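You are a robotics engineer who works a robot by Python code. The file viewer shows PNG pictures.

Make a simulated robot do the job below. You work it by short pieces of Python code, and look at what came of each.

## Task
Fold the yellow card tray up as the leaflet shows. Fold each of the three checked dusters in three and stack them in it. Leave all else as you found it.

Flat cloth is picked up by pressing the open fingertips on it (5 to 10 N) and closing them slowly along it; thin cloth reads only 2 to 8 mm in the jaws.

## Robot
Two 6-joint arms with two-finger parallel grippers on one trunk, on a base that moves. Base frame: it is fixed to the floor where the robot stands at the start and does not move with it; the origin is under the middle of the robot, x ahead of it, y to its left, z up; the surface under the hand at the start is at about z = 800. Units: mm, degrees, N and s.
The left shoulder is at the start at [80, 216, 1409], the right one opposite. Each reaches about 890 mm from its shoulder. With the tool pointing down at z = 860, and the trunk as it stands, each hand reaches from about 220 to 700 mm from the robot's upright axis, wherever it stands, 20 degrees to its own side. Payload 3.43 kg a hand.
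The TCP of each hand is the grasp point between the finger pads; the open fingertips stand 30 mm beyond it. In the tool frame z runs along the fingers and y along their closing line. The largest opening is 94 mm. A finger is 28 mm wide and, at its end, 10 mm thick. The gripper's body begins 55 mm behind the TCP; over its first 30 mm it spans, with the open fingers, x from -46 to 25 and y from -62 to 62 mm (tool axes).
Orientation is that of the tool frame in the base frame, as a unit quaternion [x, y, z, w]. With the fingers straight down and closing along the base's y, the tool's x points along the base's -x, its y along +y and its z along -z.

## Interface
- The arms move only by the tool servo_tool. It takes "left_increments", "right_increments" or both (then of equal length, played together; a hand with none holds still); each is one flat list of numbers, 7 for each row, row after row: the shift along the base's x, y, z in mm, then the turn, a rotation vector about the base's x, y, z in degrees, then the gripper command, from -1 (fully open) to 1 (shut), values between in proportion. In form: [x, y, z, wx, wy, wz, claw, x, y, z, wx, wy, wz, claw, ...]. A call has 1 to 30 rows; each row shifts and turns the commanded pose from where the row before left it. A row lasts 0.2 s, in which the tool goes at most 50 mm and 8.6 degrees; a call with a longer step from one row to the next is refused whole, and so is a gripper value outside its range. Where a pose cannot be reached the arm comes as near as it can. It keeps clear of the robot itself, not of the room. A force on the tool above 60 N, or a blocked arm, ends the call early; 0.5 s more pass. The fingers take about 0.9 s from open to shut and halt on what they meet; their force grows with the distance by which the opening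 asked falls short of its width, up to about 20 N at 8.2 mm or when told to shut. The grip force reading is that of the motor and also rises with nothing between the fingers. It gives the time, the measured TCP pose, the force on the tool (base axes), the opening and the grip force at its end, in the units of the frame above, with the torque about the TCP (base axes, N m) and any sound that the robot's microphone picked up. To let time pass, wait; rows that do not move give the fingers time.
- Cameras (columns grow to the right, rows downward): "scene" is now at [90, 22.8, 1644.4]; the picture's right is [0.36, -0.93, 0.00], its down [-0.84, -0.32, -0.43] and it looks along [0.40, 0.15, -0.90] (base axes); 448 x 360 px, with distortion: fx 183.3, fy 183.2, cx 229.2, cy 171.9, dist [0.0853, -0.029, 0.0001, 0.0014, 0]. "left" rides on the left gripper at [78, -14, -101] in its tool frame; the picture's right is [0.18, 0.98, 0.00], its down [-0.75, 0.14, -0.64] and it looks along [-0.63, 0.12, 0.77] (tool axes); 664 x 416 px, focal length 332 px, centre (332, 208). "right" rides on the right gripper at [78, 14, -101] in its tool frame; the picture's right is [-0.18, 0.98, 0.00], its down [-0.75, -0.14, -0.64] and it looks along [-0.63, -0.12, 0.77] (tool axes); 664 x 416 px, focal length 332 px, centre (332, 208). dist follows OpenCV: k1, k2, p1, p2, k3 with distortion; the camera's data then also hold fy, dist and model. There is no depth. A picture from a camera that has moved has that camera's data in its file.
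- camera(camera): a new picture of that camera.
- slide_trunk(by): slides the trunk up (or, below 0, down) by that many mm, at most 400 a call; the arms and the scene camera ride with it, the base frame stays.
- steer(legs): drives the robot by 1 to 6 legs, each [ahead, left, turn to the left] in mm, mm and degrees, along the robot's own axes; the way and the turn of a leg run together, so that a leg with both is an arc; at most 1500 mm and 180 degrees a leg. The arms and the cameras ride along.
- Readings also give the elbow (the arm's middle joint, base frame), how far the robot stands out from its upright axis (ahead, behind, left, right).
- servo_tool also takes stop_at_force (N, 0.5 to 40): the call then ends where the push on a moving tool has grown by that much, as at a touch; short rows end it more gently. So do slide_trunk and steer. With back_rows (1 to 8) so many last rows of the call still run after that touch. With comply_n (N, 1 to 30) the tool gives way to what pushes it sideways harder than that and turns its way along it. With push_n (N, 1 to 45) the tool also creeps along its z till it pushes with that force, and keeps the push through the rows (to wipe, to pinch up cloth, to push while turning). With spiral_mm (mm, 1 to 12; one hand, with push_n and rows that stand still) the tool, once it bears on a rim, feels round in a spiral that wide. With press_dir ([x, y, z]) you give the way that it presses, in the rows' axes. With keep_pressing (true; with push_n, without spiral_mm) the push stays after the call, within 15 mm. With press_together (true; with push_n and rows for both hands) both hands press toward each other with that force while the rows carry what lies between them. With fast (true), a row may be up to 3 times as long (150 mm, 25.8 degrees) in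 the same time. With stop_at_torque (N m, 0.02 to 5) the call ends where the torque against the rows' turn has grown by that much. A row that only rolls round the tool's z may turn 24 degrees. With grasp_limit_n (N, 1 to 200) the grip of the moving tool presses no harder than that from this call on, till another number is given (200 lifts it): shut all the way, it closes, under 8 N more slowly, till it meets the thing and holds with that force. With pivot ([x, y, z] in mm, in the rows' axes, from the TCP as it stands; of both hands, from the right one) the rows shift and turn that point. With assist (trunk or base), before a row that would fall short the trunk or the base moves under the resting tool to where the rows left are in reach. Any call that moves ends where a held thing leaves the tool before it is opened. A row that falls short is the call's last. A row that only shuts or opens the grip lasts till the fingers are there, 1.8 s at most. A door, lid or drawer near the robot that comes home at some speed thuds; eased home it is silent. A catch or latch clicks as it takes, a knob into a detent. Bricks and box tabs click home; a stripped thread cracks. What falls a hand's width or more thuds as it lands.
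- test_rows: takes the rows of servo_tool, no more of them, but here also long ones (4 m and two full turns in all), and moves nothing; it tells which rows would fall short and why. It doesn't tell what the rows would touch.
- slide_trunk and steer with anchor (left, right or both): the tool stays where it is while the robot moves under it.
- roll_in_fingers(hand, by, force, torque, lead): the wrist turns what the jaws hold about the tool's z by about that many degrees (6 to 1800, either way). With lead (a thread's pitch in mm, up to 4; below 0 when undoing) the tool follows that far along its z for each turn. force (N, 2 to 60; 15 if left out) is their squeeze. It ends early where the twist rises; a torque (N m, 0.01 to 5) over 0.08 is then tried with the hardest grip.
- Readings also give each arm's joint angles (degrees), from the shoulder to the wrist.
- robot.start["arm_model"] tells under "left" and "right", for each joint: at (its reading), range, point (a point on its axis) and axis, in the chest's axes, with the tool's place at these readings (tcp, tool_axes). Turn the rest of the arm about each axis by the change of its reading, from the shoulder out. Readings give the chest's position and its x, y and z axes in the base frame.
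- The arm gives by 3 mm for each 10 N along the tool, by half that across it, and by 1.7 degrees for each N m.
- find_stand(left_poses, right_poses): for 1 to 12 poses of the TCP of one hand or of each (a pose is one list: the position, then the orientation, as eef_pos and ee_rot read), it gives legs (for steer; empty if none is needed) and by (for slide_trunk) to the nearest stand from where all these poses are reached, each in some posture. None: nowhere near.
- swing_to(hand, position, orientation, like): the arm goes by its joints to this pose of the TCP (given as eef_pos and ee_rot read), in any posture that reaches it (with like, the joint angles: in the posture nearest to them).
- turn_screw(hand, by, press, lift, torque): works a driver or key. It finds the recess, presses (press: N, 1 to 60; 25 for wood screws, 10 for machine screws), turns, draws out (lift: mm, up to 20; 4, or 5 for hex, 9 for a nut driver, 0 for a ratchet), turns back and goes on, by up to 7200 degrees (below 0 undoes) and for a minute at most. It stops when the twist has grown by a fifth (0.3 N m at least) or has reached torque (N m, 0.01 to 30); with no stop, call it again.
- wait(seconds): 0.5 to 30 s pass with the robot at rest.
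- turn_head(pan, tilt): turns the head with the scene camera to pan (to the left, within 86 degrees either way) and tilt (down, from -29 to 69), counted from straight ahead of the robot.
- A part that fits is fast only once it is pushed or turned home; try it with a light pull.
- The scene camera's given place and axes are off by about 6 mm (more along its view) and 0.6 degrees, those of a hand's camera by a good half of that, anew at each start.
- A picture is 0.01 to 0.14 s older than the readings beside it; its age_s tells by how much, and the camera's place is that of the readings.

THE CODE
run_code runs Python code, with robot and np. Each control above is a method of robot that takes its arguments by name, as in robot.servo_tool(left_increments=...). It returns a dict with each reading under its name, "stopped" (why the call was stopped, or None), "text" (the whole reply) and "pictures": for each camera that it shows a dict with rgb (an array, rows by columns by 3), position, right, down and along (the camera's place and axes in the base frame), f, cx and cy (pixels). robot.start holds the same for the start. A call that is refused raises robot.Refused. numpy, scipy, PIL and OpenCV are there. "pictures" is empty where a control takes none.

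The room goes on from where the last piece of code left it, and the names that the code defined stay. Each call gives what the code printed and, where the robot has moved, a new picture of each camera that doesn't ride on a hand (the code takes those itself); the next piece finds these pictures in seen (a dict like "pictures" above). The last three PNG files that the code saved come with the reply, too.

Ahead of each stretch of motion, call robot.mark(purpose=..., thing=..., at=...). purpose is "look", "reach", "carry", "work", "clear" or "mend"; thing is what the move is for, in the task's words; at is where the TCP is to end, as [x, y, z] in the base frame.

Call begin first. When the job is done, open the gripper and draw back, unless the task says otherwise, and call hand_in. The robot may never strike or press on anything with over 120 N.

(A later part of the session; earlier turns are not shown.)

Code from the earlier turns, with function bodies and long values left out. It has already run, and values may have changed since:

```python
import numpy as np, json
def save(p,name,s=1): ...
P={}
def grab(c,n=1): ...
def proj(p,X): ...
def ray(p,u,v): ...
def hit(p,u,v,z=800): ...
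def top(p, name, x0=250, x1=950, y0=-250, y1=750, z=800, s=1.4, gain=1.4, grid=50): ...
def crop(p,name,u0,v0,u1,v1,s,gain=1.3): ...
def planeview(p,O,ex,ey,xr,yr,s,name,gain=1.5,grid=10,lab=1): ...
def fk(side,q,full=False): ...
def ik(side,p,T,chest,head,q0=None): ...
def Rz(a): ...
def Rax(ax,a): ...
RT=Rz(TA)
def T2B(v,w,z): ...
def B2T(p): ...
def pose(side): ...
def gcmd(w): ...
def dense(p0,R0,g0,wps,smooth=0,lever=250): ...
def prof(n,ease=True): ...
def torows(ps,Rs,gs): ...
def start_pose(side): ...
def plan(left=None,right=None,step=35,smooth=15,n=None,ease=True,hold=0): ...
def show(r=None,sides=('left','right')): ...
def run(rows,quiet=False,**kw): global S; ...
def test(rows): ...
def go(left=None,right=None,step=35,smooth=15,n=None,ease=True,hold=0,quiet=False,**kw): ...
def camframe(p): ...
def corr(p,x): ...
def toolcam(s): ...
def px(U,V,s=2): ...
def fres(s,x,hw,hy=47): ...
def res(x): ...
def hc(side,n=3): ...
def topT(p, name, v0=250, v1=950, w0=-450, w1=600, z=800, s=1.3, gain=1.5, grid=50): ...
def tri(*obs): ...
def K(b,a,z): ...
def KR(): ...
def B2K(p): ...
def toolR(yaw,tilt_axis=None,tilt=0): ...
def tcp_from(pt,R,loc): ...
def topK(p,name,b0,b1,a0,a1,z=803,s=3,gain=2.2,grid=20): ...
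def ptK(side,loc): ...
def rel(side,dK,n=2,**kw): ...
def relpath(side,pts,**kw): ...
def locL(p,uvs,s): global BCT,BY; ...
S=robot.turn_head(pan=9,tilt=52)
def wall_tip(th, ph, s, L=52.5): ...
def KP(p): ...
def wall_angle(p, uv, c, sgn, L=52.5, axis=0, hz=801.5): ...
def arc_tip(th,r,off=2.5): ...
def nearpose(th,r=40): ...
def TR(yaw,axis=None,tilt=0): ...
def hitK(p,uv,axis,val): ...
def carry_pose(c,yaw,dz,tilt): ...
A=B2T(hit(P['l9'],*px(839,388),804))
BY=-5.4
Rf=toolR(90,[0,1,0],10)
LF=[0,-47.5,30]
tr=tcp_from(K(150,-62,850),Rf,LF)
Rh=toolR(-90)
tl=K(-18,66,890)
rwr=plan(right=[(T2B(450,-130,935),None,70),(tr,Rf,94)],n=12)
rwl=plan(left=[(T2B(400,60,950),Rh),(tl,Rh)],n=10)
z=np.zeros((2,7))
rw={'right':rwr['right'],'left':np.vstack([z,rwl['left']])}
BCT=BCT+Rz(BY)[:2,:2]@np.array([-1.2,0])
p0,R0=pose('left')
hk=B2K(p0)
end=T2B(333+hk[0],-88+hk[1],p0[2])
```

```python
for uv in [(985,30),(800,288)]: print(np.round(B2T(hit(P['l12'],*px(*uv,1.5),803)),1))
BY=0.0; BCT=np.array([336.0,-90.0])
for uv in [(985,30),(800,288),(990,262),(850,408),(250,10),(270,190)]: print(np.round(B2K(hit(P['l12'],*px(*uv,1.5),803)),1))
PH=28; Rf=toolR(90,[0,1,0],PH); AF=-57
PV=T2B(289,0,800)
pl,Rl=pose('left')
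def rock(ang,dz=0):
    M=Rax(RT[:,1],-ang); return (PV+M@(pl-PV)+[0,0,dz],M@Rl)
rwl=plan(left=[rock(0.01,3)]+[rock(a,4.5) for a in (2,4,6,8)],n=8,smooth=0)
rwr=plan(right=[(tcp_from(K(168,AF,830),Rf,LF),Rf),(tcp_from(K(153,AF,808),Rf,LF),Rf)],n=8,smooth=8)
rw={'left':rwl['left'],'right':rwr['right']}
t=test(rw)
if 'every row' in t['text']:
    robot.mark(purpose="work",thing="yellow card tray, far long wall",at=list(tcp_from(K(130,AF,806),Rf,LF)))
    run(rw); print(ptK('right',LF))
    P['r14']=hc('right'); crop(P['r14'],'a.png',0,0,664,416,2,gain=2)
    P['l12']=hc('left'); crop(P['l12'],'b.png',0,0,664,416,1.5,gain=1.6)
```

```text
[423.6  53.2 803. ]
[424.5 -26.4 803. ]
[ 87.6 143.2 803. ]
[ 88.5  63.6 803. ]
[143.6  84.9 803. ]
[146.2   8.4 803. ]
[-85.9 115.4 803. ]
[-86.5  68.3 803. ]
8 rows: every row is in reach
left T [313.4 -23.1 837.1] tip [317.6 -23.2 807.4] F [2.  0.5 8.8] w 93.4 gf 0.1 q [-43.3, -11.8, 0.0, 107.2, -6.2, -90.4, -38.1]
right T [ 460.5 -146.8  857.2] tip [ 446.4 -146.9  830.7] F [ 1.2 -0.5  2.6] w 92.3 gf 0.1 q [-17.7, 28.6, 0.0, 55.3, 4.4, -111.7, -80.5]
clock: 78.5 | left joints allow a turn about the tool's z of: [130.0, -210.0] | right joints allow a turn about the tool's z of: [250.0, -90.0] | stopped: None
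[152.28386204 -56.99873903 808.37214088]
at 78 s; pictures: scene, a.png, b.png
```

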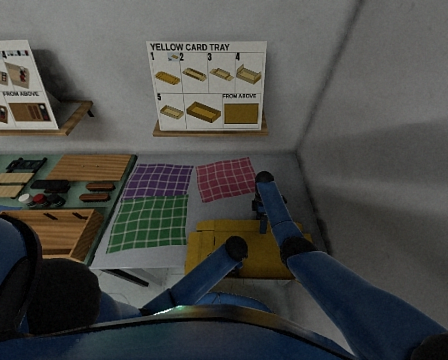

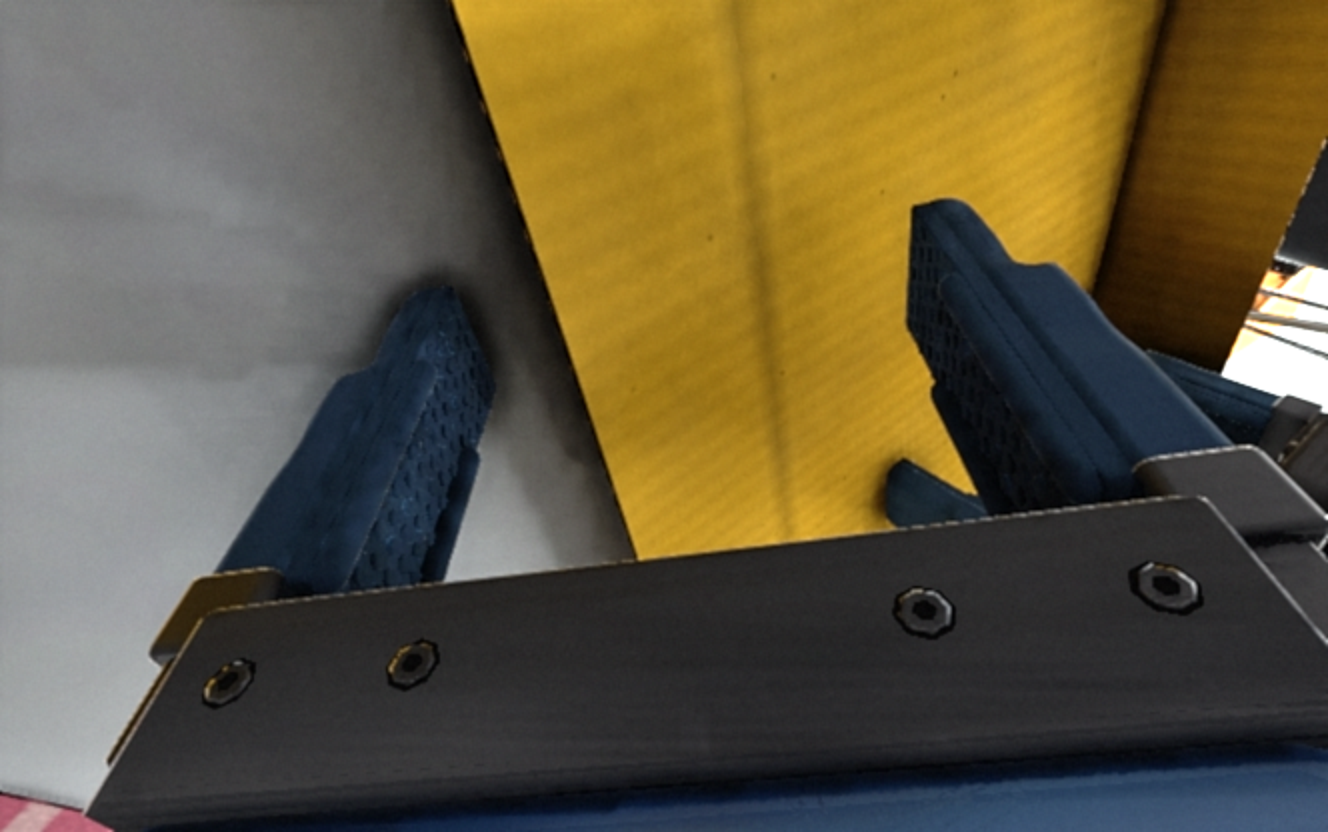

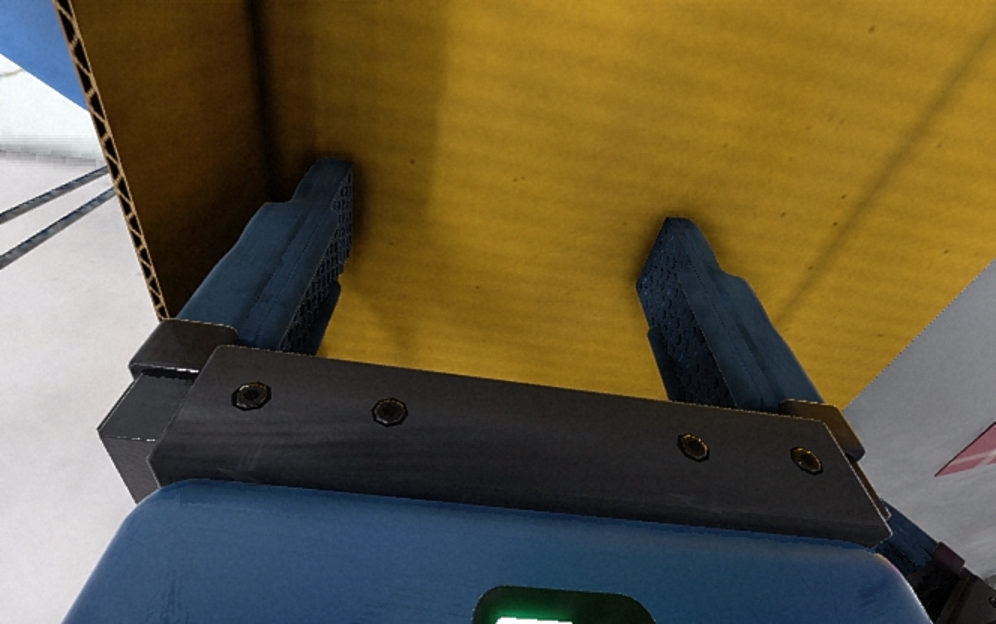

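```python
for uv in [(457,5),(547,280),(638,555)]: print(hitK(P['r14'],px(*uv),2,829))
for uv in [(732,5),(765,280),(790,535)]: print(hitK(P['r14'],px(*uv),2,822))
LF=[0,-46.5,30]
go(right=[(tcp_from(K(131,AF,806.5),Rf,LF),Rf)],n=3,ease=False)
print(ptK('right',LF))
pl2,Rl2=pose('left')
def rock2(ang,dz=0):
    M=Rax(RT[:,1],ang); return (PV+M@(pl2-PV)+[0,0,dz],M@Rl2)
go(left=[rock2(a,dz) for a,dz in ((2,-.5),(4,-1.5),(6,-2.5),(8.6,-5))],n=5,smooth=0,ease=False,quiet=True)
run({'left':np.array([[0,0,0,0,0,0,-1.]]*4)},push_n=38,keep_pressing=True); show(sides=['right'])
P['r15']=hc('right'); crop(P['r15'],'a.png',0,0,664,416,2,gain=2)
P['l12']=hc('left'); crop(P['l12'],'b.png',0,0,664,416,1.5,gain=1.6)
```

```text
[ 136. -121.  829.]
[136.6 -75.1 829. ]
[137.3   9.5 829. ]
[  85.3 -108.5  822. ]
[ 84.3 -49.9 822. ]
[ 84.9  46.9 822. ]
right T [ 440.5 -146.6  854.8] tip [ 426.4 -146.6  828.3] F [ 1.2 -1.1  2.1] w 92.3 gf 0.1 q [-18.1, 24.5, 0.0, 61.6, 4.6, -113.7, -79.9]
clock: 79.6 | right joints allow a turn about the tool's z of: [250.0, -90.0] | stopped: None
[131.39169851 -56.76298648 806.44286885]
left T [317.9 -23.2 832.9] tip [318.  -23.3 802.9] F [-6.8  2.3 36.8] w 93.4 gf 0.1 q [-38.3, -8.3, 0.0, 103.5, 0.1, -95.1, -43.0]
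clock: 82.1 | left joints allow a turn about the tool's z of: [130.0, -210.0] | stopped: None
right T [ 440.2 -147.1  853.4] tip [ 426.2 -147.1  826.9] F [ 6.4 -1.4 -5.1] w 94.0 gf 3.5 q [-18.0, 24.6, 0.0, 60.9, 4.5, -113.2, -79.9]
clock: 82.1 | left joints allow a turn about the tool's z of: [130.0, -210.0] | stopped: None
at 82 s; pictures: scene, a.png, b.png
```

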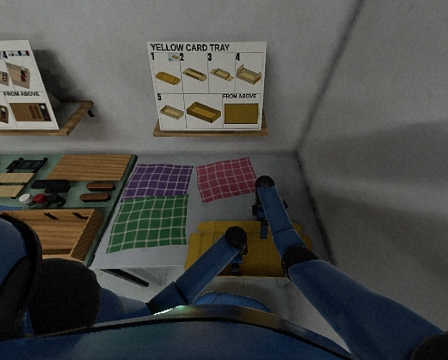

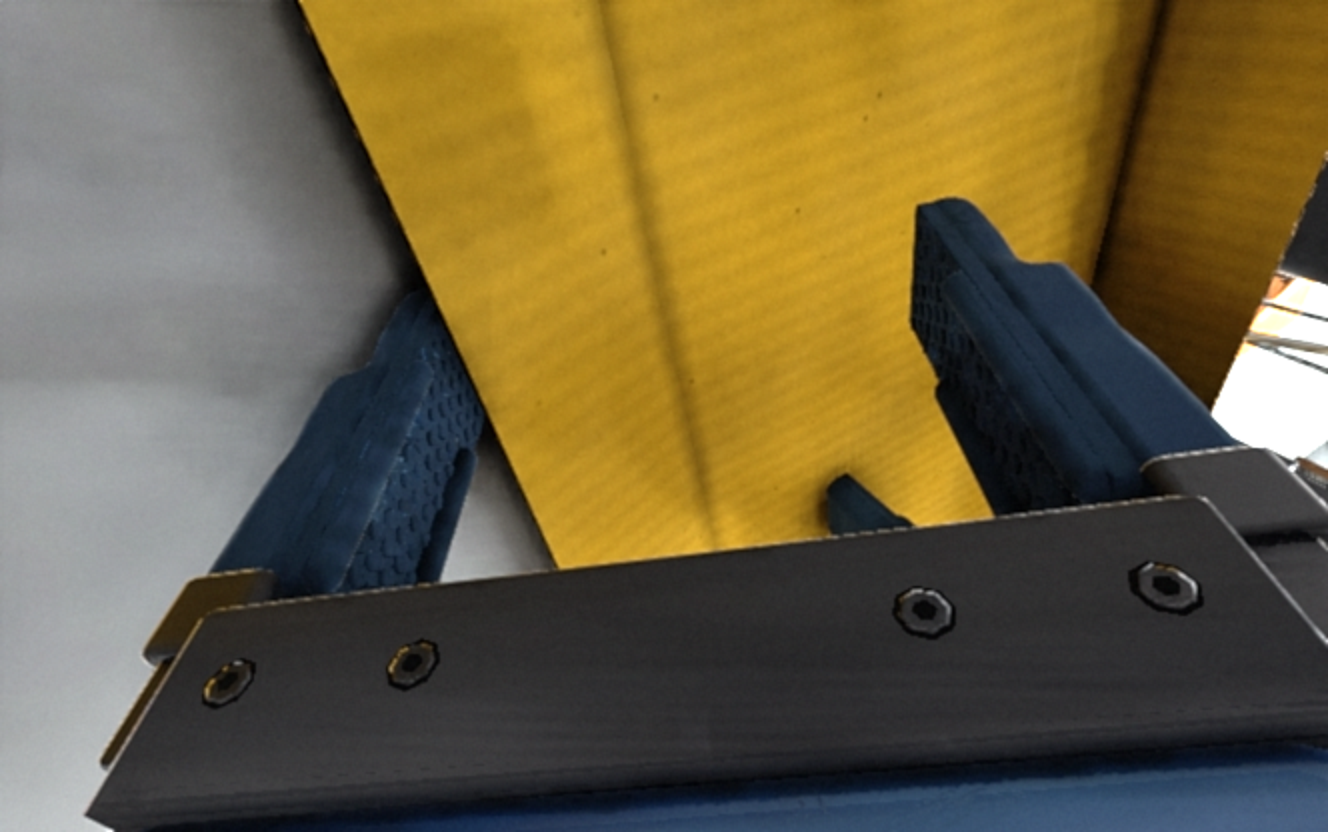

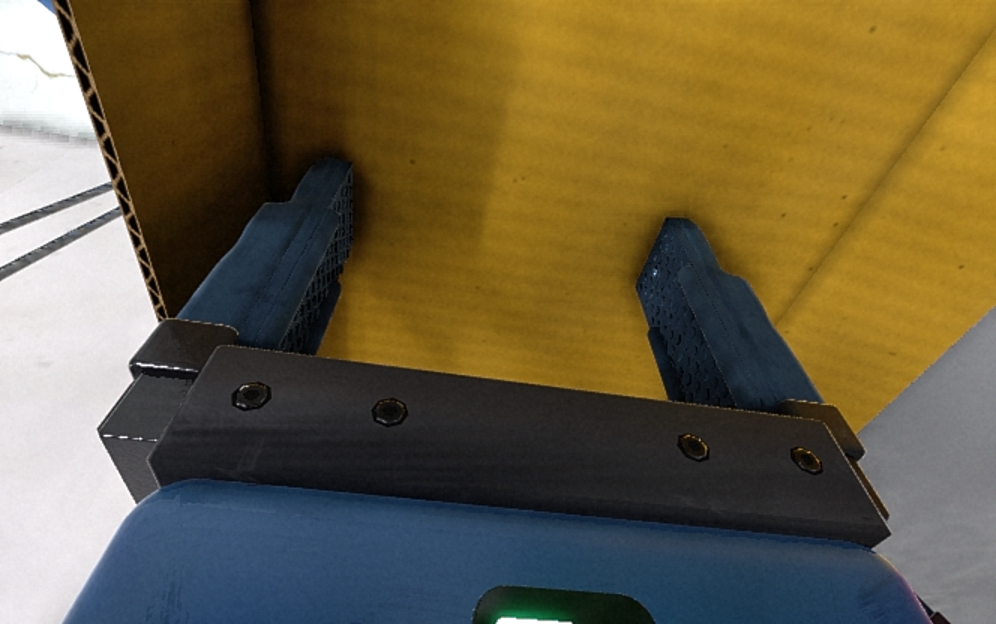

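```python
C=[hitK(P['r15'],px(*uv),2,803) for uv in [(600,5),(660,300),(712,540)]]; print(C)
CF=float(np.mean([c[0] for c in C[:2]])); print(CF,ptK('right',LF))
for uv in [(302,5),(440,320),(558,565)]: print(wall_angle(P['r15'],px(*uv),CF,1))
LF=[0,-47.3,30]
def farpose(th,s=11):
    ph=float(np.interp(th,[20,70,130],[28,12,8])); R=toolR(90,[0,1,0],ph)
    o,h=wall_tip(th,ph,s); t=np.radians(th); o+=1.8*np.sin(t); h-=1.8*np.cos(t)
    return (tcp_from(K(CF+o,AF,801.5+h),R,LF),R)
rw=plan(right=[farpose(t) for t in range(25,134,6)],step=12,smooth=2,hold=2); t=test(rw)
if 'every row' in t['text']:
    robot.mark(purpose="work",thing="yellow card tray, far long wall",at=list(farpose(133)[0]))
    run(rw); print(ptK('right',LF)); show(sides=['left'])
    P['r16']=hc('right'); crop(P['r16'],'a.png',0,0,664,416,2,gain=2)
    P['s5']=grab('scene',6);crop(P['s5'],'c.png',170,195,330,300,8,gain=2)
```

```text
[array([  84.8, -112.9,  803. ]), array([ 86.2, -47.9, 803. ]), array([ 87.1,  47.6, 803. ])]
85.5 [131.26306128 -57.29210842 805.12526567]
(17.3, array([ 135.6, -125.8,  817.1]))
(9.8, array([137.2, -69.2, 810.4]))
(10.0, array([137.2,  13.5, 810.6]))
14 rows: every row is in reach
right T [ 354.1 -146.4  873.9] tip [ 350.2 -146.3  844.1] F [5.  0.3 6.9] w 93.2 gf 2.0 q [-22.1, -1.5, 0.0, 103.6, 1.9, -109.3, -76.5]
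clock: 85.0 | right joints allow a turn about the tool's z of: [120.0, -90.0] | stopped: None
[ 61.15218727 -56.2529631  838.11977336]
left T [318.  -23.3 832.8] tip [318.  -23.4 802.8] F [-4.5  1.9 36. ] w 93.4 gf 0.1 q [-38.2, -8.1, 0.0, 103.3, 0.2, -95.1, -43.2]
clock: 85.0 | right joints allow a turn about the tool's z of: [120.0, -90.0] | stopped: None
at 85 s; pictures: scene, a.png, c.png
```

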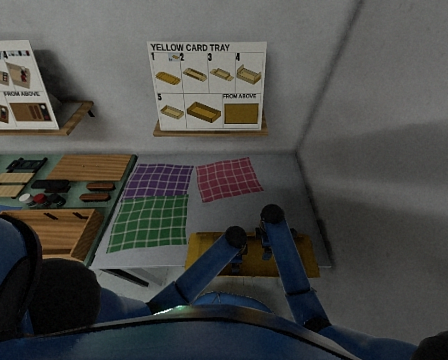

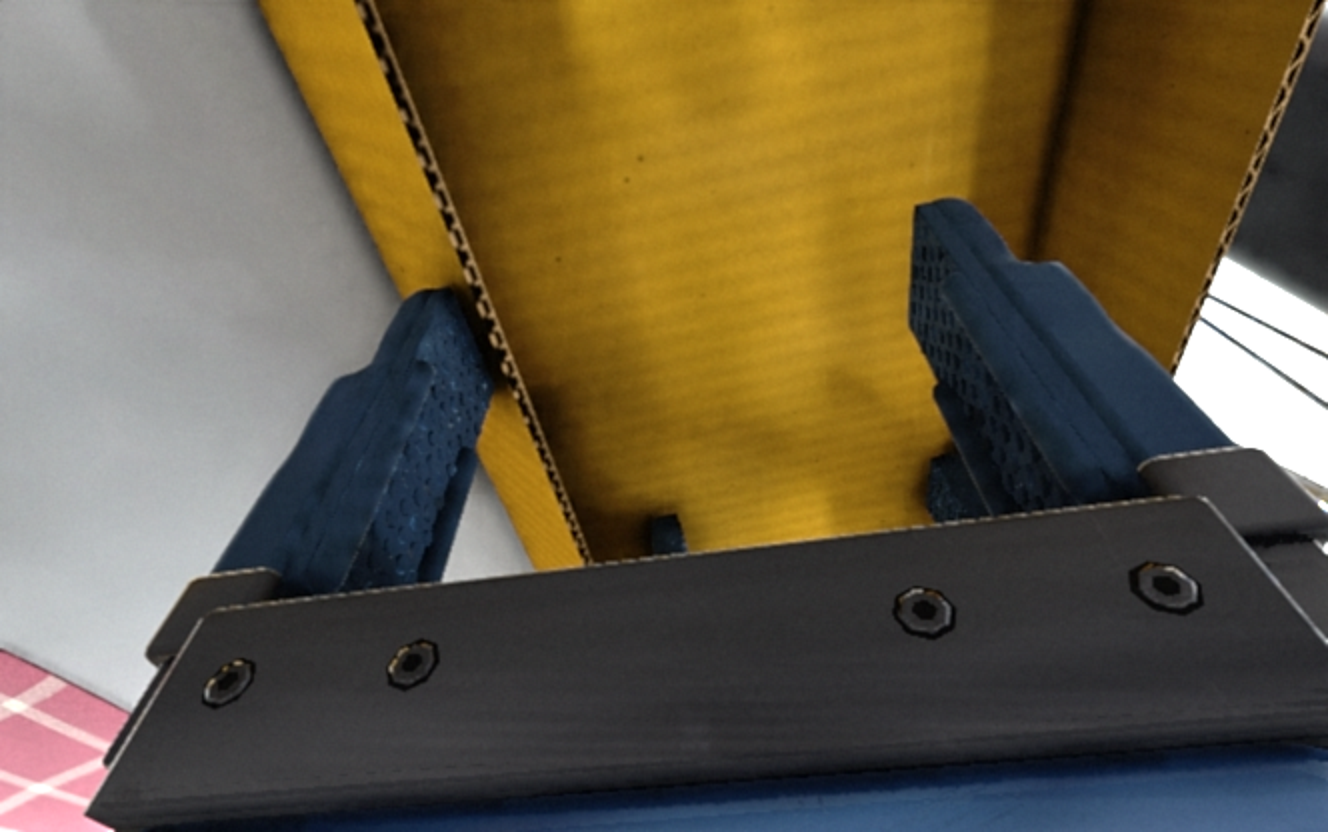

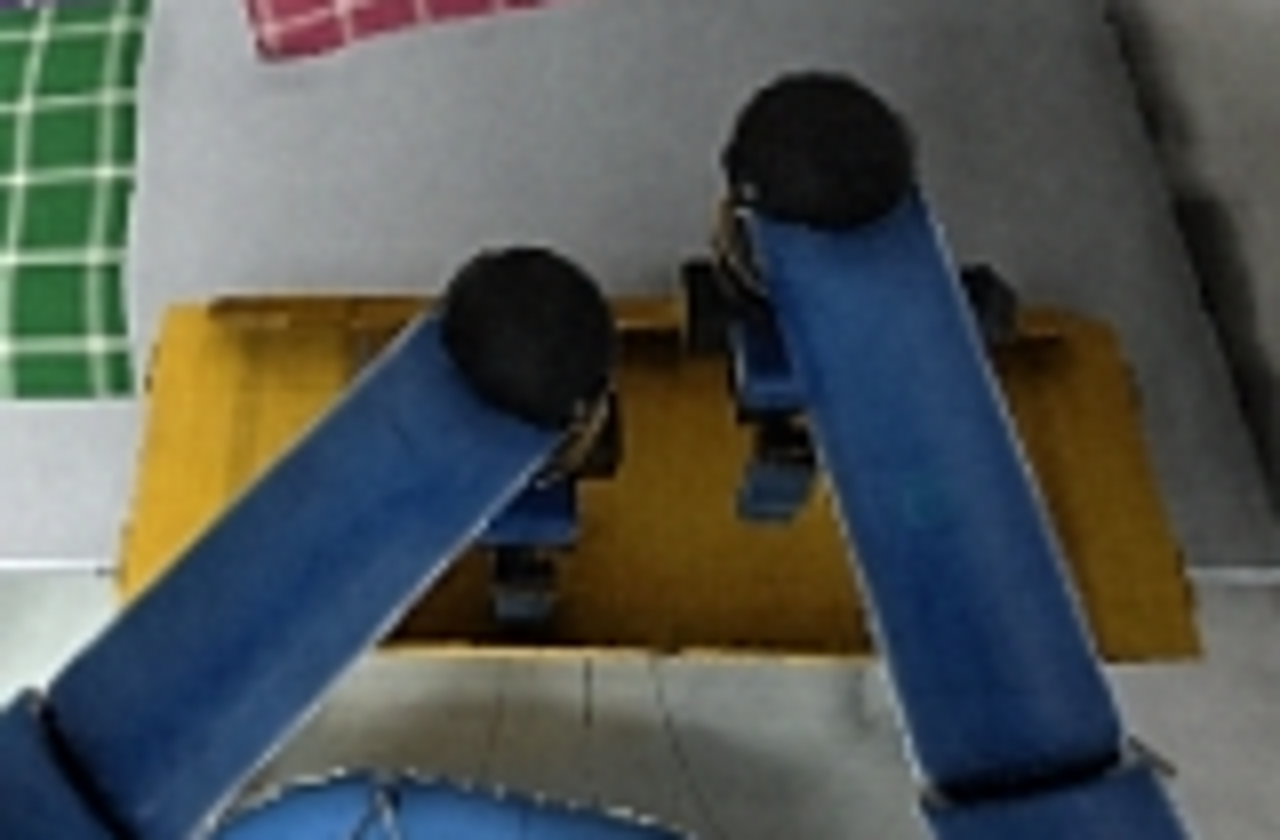

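```python
for uv in [(365,10),(470,270),(585,555)]: print(wall_angle(P['r16'],px(*uv),CF,1))
for uv in [(262,5),(395,290),(535,565)]: print(hitK(P['r16'],px(*uv),2,802))
relpath('right',[[0,0,0],[-2.4,0,-2],[-4.6,0,-4.2],[-4.6,0,-4.2],[-4.6,0,-4.2]])
print(ptK('right',LF))
P['r16']=hc('right'); crop(P['r16'],'a.png',0,0,664,416,1.5,gain=2)
P['s5']=grab('scene',6);crop(P['s5'],'c.png',170,195,330,300,8,gain=2)
```

```text
(126.4, array([  54.4, -121.8,  843.8]))
(125.8, array([ 54.8, -76.7, 844.1]))
(124.7, array([ 55.6,  14.1, 844.7]))
[  85.1 -123.4  802. ]
[ 87.4 -57.3 802. ]
[ 87.4  63.7 802. ]
right T [ 348.5 -146.4  869.6] tip [ 344.8 -146.3  839.8] F [ 7.2 -1.7  5.5] w 93.8 gf 2.7 q [-22.2, -2.5, 0.0, 103.9, 2.0, -108.4, -76.4]
clock: 85.9 | right joints allow a turn about the tool's z of: [120.0, -90.0] | stopped: None
[ 55.73692182 -56.18728705 834.01118333]
at 86 s; pictures: scene, a.png, c.png
```

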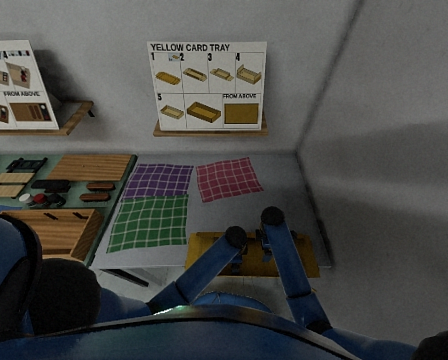

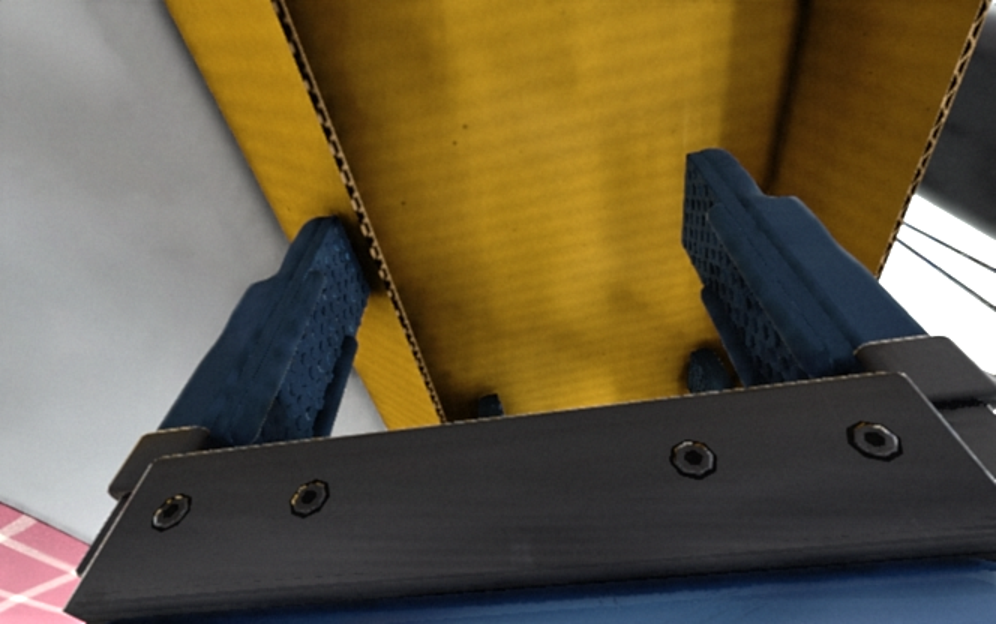

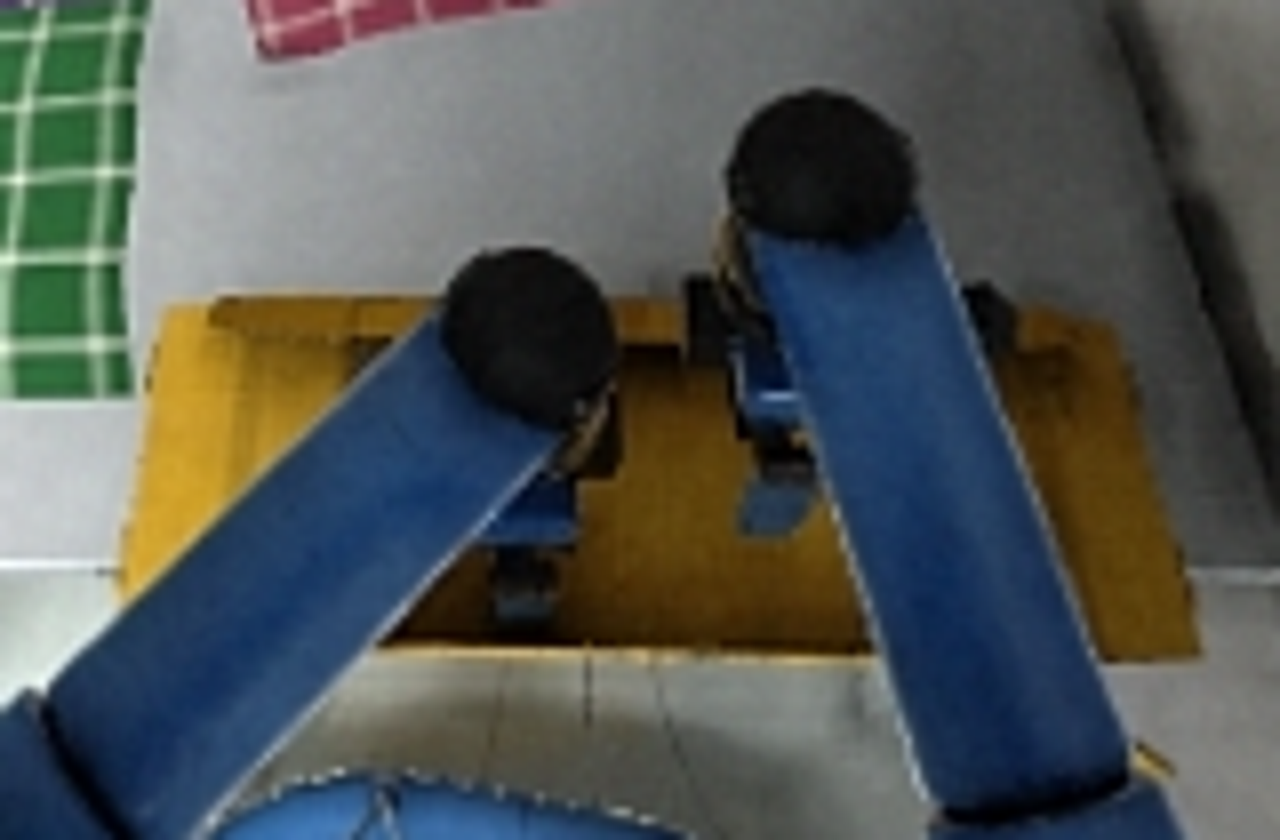

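```python
BCT=BCT+np.array([-2.0,0]); CF=88
Re=toolR(90)
robot.mark(purpose="reach",thing="yellow card tray, far right ear",at=list(tcp_from(K(124,-205,813),Re,LF)))
wp=[farpose(t,13) for t in (115,95,75)]+[(tcp_from(K(126,-100,830),Re,LF),Re),(tcp_from(K(124,-205,813),Re,LF),Re)]
rw=plan(right=wp,step=28,smooth=6); t=test(rw)
if 'every row' in t['text']:
    run(rw); print(ptK('right',LF))
    P['r17']=hc('right'); crop(P['r17'],'a.png',0,0,664,416,2,gain=2)
    P['l13']=hc('left'); crop(P['l13'],'b.png',0,0,664,416,1.5,gain=1.6)
```

```text
10 rows: every row is in reach
right T [ 410.2 -295.   839.7] tip [ 409.8 -295.   809.7] F [0.3 0.2 1.2] w 92.3 gf 0.0 q [1.7, 3.2, 0.0, 92.4, -0.1, -96.6, -100.8]
clock: 88.9 | right joints allow a turn about the tool's z of: [270.0, -70.0] | stopped: None
[ 123.07393942 -204.96072913  809.03577981]
at 89 s; pictures: scene, a.png, b.png
```

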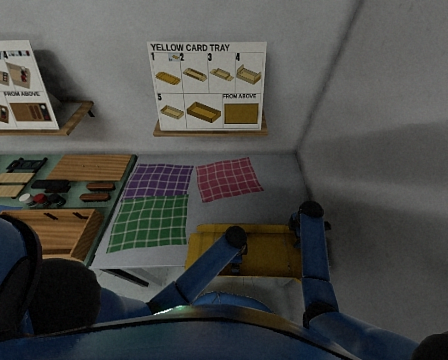

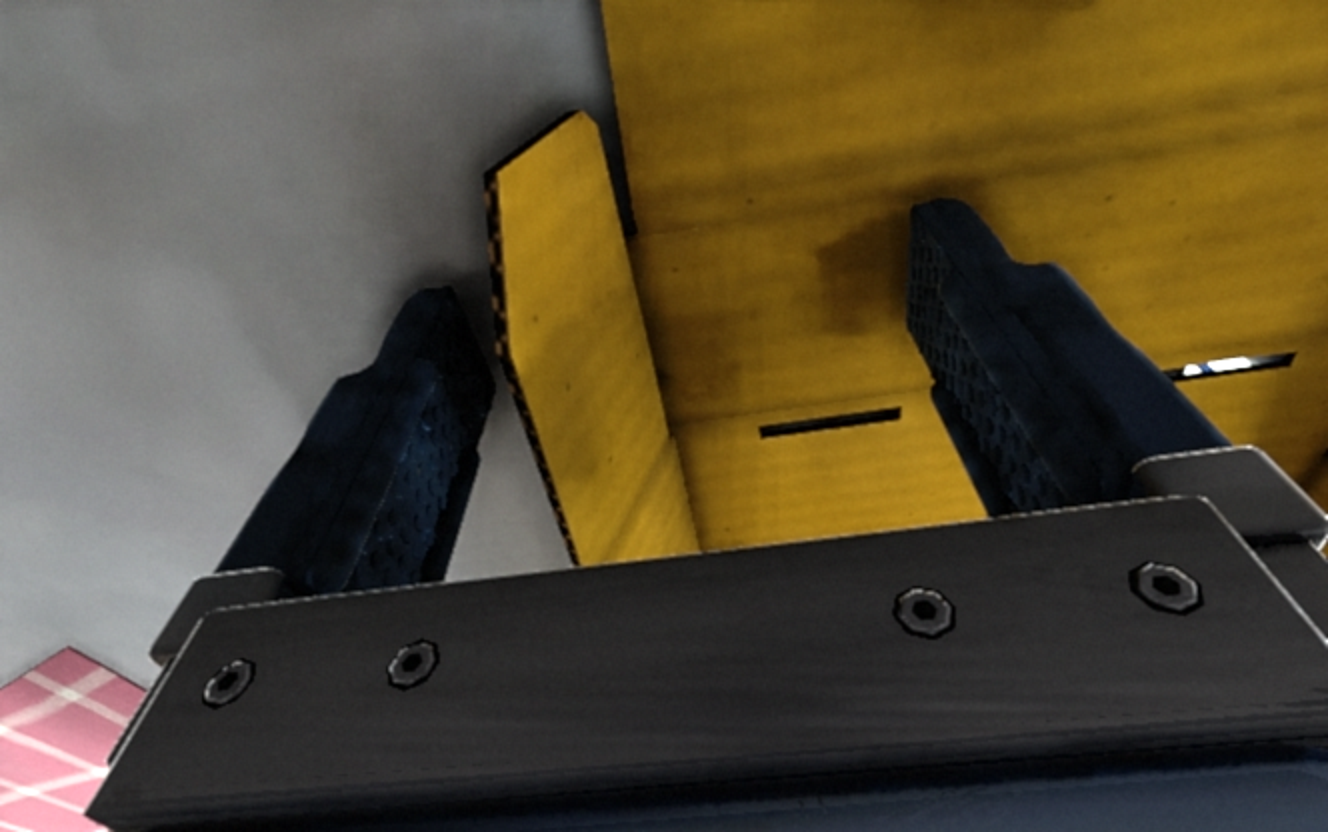

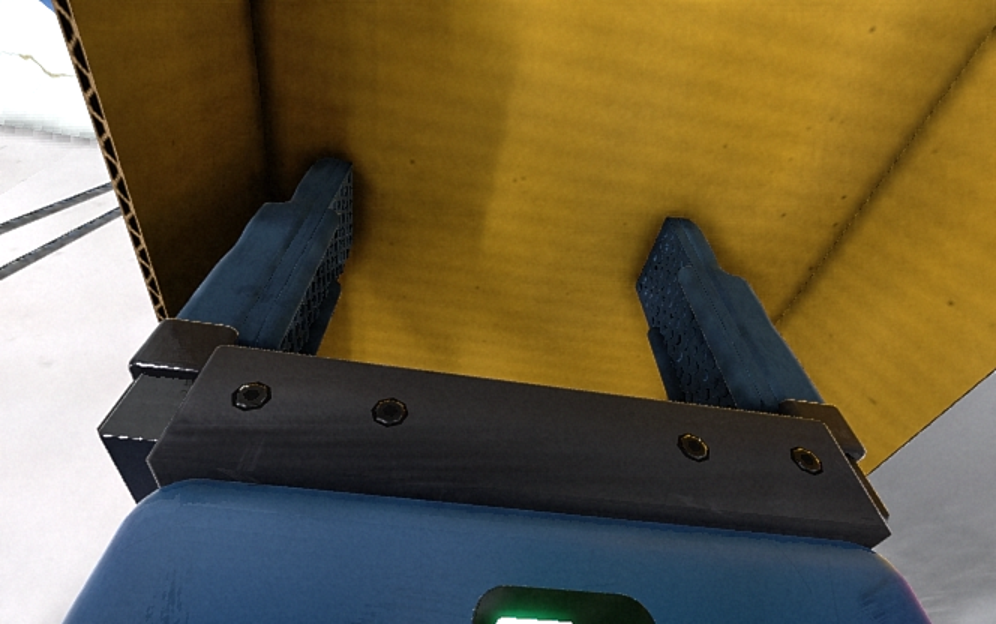

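```python
p=P['r17']
for uv in [(760,432),(900,413),(1293,359),(672,437),(602,5),(632,232)]: print(uv,hitK(p,px(*uv),2,803))
print(wall_angle(p,px(574,560),88,1),wall_angle(p,px(520,400),88,1,L=48))
for uv in [(990,372),(880,466)]: print(wall_angle(P['l13'],px(*uv,1.5),88,1))
for uv in [(62,5),(160,310)]: print(wall_angle(P['l13'],px(*uv,1.5),-88,-1))
print(hitK(p,px(583,112),1,-242),hitK(p,px(492,175),1,-242))
```

```text
(760, 432) [  63.1 -160.9  803. ]
(900, 413) [  26.9 -160.4  803. ]
(1293, 359) [ -67.  -159.3  803. ]
(672, 437) [  86.2 -163.7  803. ]
(602, 5) [  80.3 -262.8  803. ]
(632, 232) [  84.1 -222.1  803. ]
(71.9, array([ 104.3, -178.2,  851.4])) (71.2, array([ 103.5, -216. ,  846.9]))
(60.8, array([113.6,  74.4, 847.3]))
(58.1, array([116. ,  27.9, 846.4]))
(83.9, array([-93.6, 124.3, 853.7]))
(82.5, array([-94.9,  64.1, 853.5]))
[  90.9 -242.   783.9] [ 105.5 -242.   812.8]
at 89 s; pictures: none, as the robot has not moved
```

```python
BCT=BCT+np.array([-2.0,-4.7])
LC=[0,-51.5,30]   # middle of the far fingertip
print(ptK('right',LC))
def fp(b,a,z,R,loc): return (tcp_from(K(b,a,z),R,loc),R)
path=[(95,-211,815),(70,-203,815),(54,-182,815),(52,-152,815),(60,-128,815),(73,-113,815)]
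robot.mark(purpose="work",thing="yellow card tray, far right ear",at=list(fp(*path[-1],Re,LC)[0]))
go(right=[fp(*x,Re,LC) for x in path],step=16,smooth=4,hold=2)
print(ptK('right',LC))
P['r18']=hc('right'); crop(P['r18'],'a.png',0,0,664,416,2,gain=2)
```

```text
[ 129.27352148 -200.26004871  808.97653374]
right T [ 353.5 -208.1  845.2] tip [ 353.3 -208.   815.2] F [-0.9 -2.2  0.8] w 92.2 gf 0.0 q [-12.1, -7.0, 0.0, 104.4, 0.1, -97.9, -86.9]
clock: 91.9 | right joints allow a turn about the tool's z of: [260.0, -80.0] | stopped: None
[  72.83407877 -113.34050941  814.90988047]
at 92 s; pictures: scene, a.png
```

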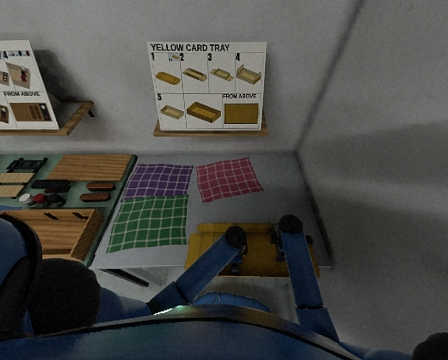

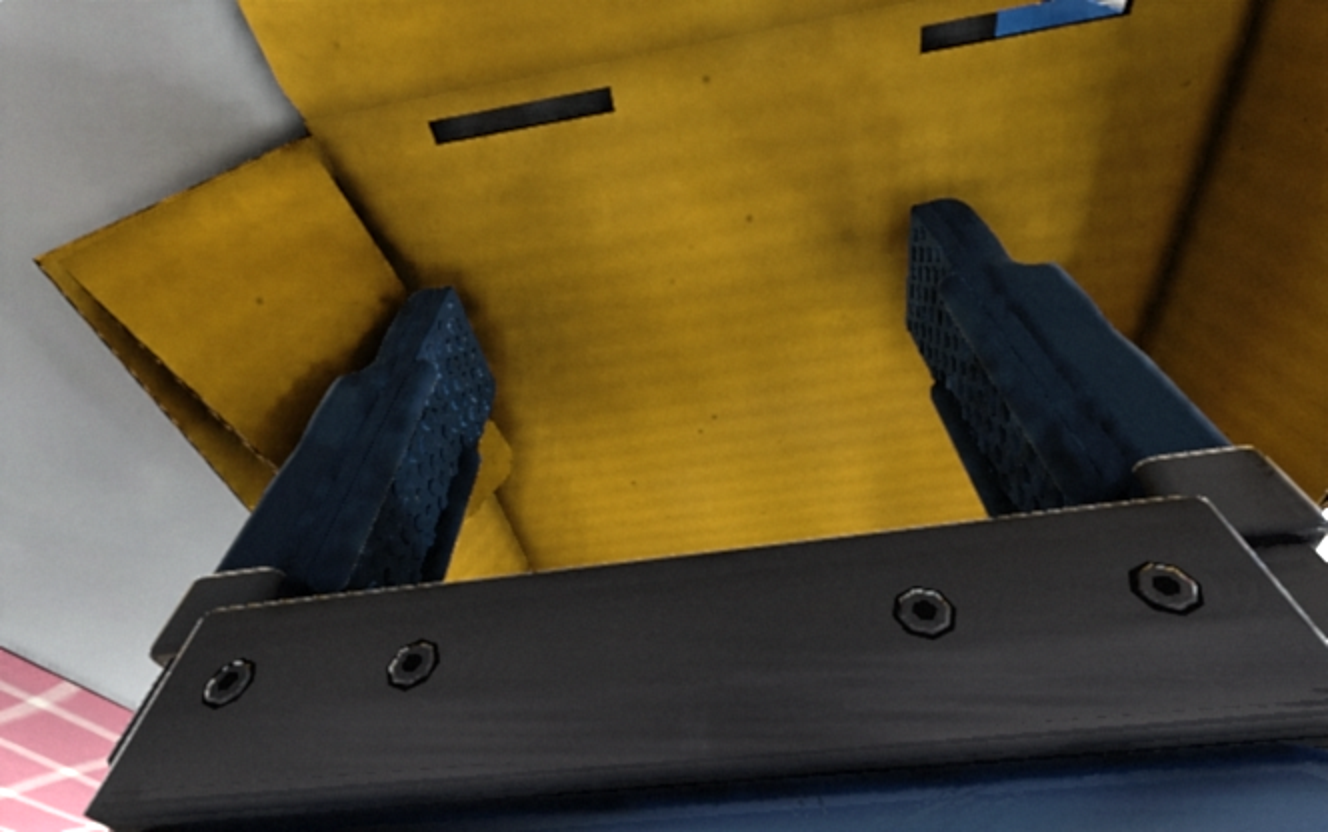

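```python
print(hitK(P['r18'],px(37,261),1,-161))
for uv in [(433,132),(612,99),(921,41),(1130,2)]: print(uv,hitK(P['r18'],px(*uv),2,803))
LNc=[0,24.5,30]
wp=[fp(52,-145,822,Re,LC),fp(50,-175,850,Re,LC),(K(-20,-190,915),Re,60)]
robot.mark(purpose="reach",thing="yellow card tray, near right ear",at=list(fp(-146,-180,815,Re,LNc)[0]))
go(right=wp,step=25,smooth=6)
P['r19']=hc('right'); crop(P['r19'],'a.png',0,0,664,416,2,gain=2)
path=[(-112,-210,815),(-75,-207,815),(-55,-182,815),(-52,-152,815),(-61,-128,815),(-78,-113,815)]
rw=plan(right=[(*fp(-146,-180,885,Re,LNc),40),fp(-146,-180,818,Re,LNc)]+[fp(*x,Re,LNc) for x in path],step=20,smooth=5); t=test(rw)
q,ok,pts=ik('right',*fp(-146,-180,818,Re,LNc),np.array(S['chest position']),0,S['right_joint angles']); print(np.round(q),ok,[np.round(B2T(x)) for x in pts])
```

```text
[ 109.8 -161.   851.1]
(433, 132) [  64.7 -155.7  803. ]
(612, 99) [  28.5 -155.1  803. ]
(921, 41) [ -29.1 -154.2  803. ]
(1130, 2) [ -65.  -153.7  803. ]
right T [ 311.4 -284.6  914.9] tip [ 311.6 -284.6  884.9] F [ 0.4  0.3 -0.5] w 59.9 gf 0.1 q [3.6, -11.7, 0.0, 121.4, 0.2, -109.5, -102.7]
clock: 93.8 | right joints allow a turn about the tool's z of: [270.0, -70.0] | stopped: None
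21 rows: every row is in reach
[   7.  -29.    0.  122.   -0.  -93. -106.] True [array([  42., -225., 1511.]), array([  42., -225., 1409.]), array([  -9., -210., 1314.]), array([ -95., -184., 1074.]), array([   4., -214., 1042.]), array([ 211., -275., 1053.]), array([ 211., -275.,  983.])]
at 94 s; pictures: scene, a.png
```

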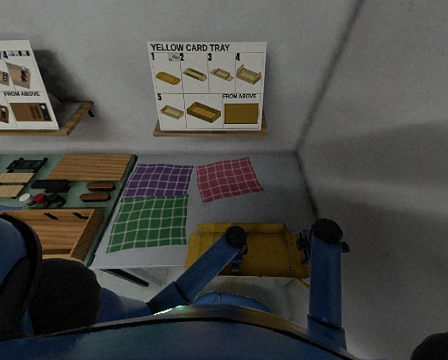

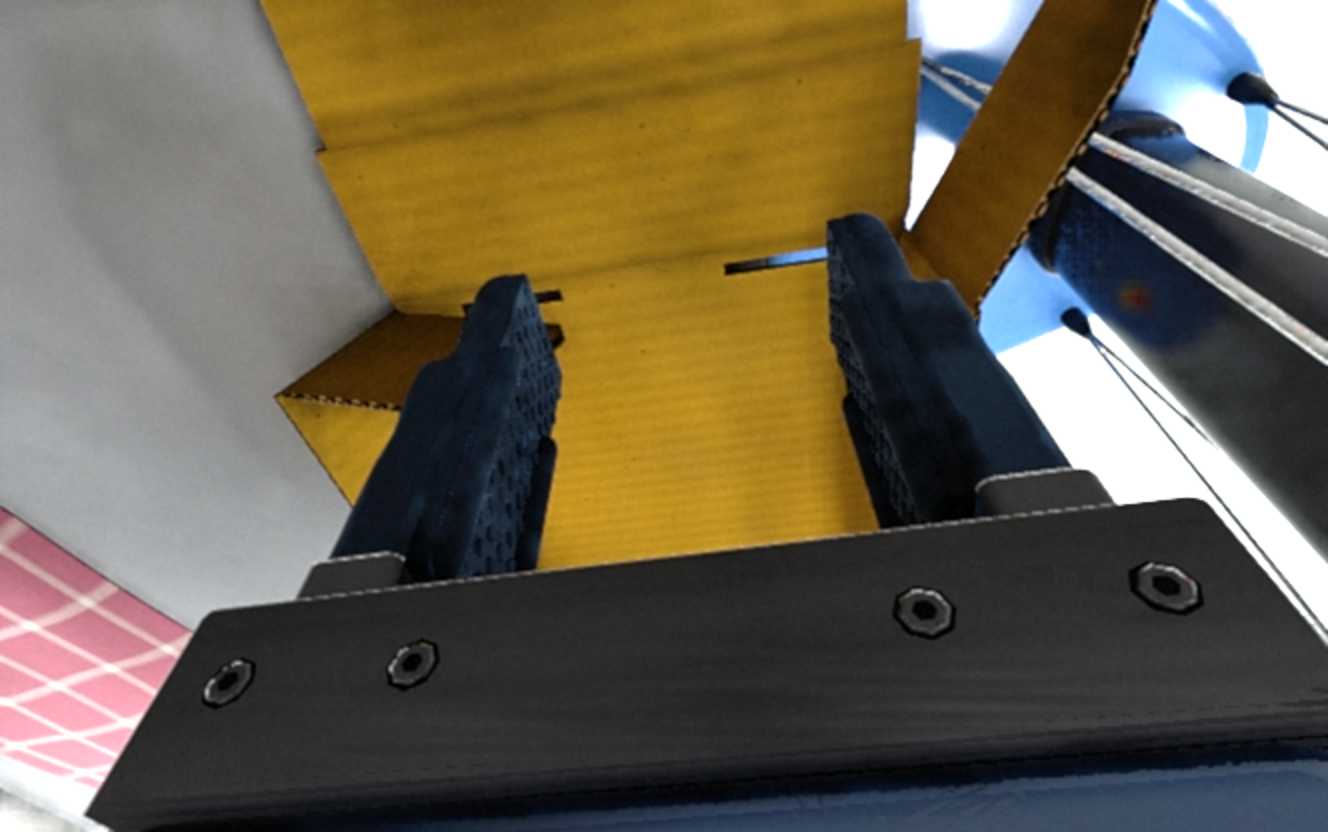

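```python
p=P['r19']
for uv,z in [((975,310),849),((1075,160),845),((1155,2),838),((280,397),850),((400,408),858),((562,337),838)]: print(hitK(p,px(*uv),2,z))
```

```text
[ -96.2 -154.4  849. ]
[-116.8 -190.9  845. ]
[-130.5 -220.7  838. ]
[ 110.8 -161.   850. ]
[  70.7 -156.1  858. ]
[  22.5 -159.4  838. ]
at 94 s; pictures: none, as the robot has not moved
```

```python
L0=[0,0,30]
path=[(-110,-208,815),(-74,-205,815),(-54,-182,815),(-50,-152,815),(-56,-128,815),(-68,-113,815)]
rw=plan(right=[(*fp(-142,-180,880,Re,L0),0),fp(-146,-180,818,Re,L0)]+[fp(*x,Re,L0) for x in path],step=19,smooth=5,hold=2); t=test(rw)
if 'every row' in t['text']:
    robot.mark(purpose="work",thing="yellow card tray, near right ear",at=list(fp(*path[-1],Re,L0)[0]))
    run(rw); print(ptK('right',L0))
    P['r20']=hc('right'); crop(P['r20'],'a.png',0,0,664,416,2,gain=2)
```

```text
24 rows: every row is in reach
right T [ 264.4 -207.5  844.8] tip [ 264.2 -207.6  814.8] F [ 2.4 -1.6  1.8] w 0.0 gf 15.5 q [-13.6, -21.2, 0.0, 116.2, 0.0, -95.5, -85.5]
clock: 98.6 | right joints allow a turn about the tool's z of: [250.0, -80.0] | stopped: None
[ -67.78313977 -112.88636325  814.8005998 ]
at 99 s; pictures: scene, a.png
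```

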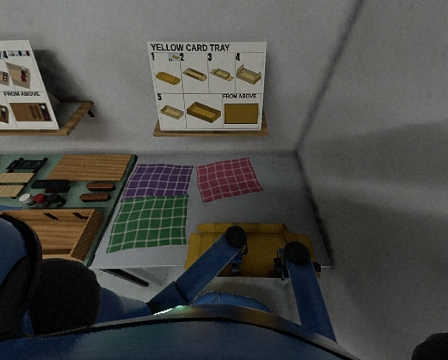

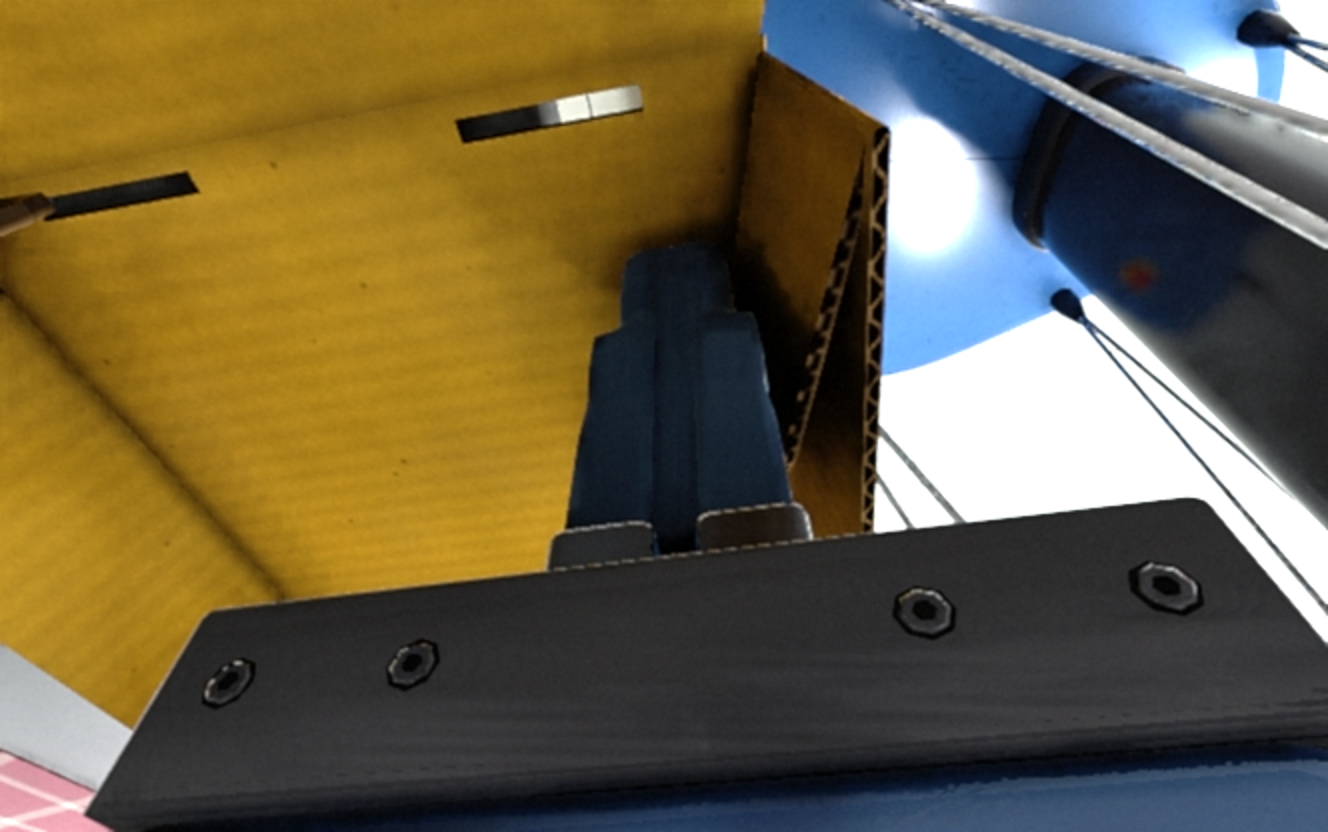

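```python
robot.mark(purpose="reach",thing="yellow card tray",at=list(K(8,-64,833)))
go(right=[(K(-50,-122,850),Re,0),(K(-15,-85,856),Re,15),(K(8,-64,852),Re,70),(K(8,-64,841),Re,94)],step=22,smooth=5,quiet=True)
go(right=[(K(8,-64,832),Re,94)],n=3,ease=False,hold=3,push_n=22,keep_pressing=True)
P['r20']=hc('right'); crop(P['r20'],'a.png',0,0,664,416,1.5,gain=2)
pl,Rl=pose('left'); print(B2K(pl))
Rel=toolR(-90); print(np.round(KR().T@Rel,2))
P['s5']=grab('scene',6);crop(P['s5'],'c.png',170,195,340,300,8,gain=2)
```

```text
right T [ 340.  -159.   832.7] tip [ 340.  -159.1  802.7] F [-1.9 -3.6 21.4] w 93.6 gf 0.0 q [-21.6, -8.1, 0.0, 103.2, -0.1, -95.3, -77.5]
clock: 102.0 | right joints allow a turn about the tool's z of: [250.0, -90.0] | stopped: None
[-13.93584514  71.3564057  832.8       ]
[[-0.  1.  0.]
 [ 1.  0.  0.]
 [ 0.  0. -1.]]
at 102 s; pictures: scene, a.png, c.png
```

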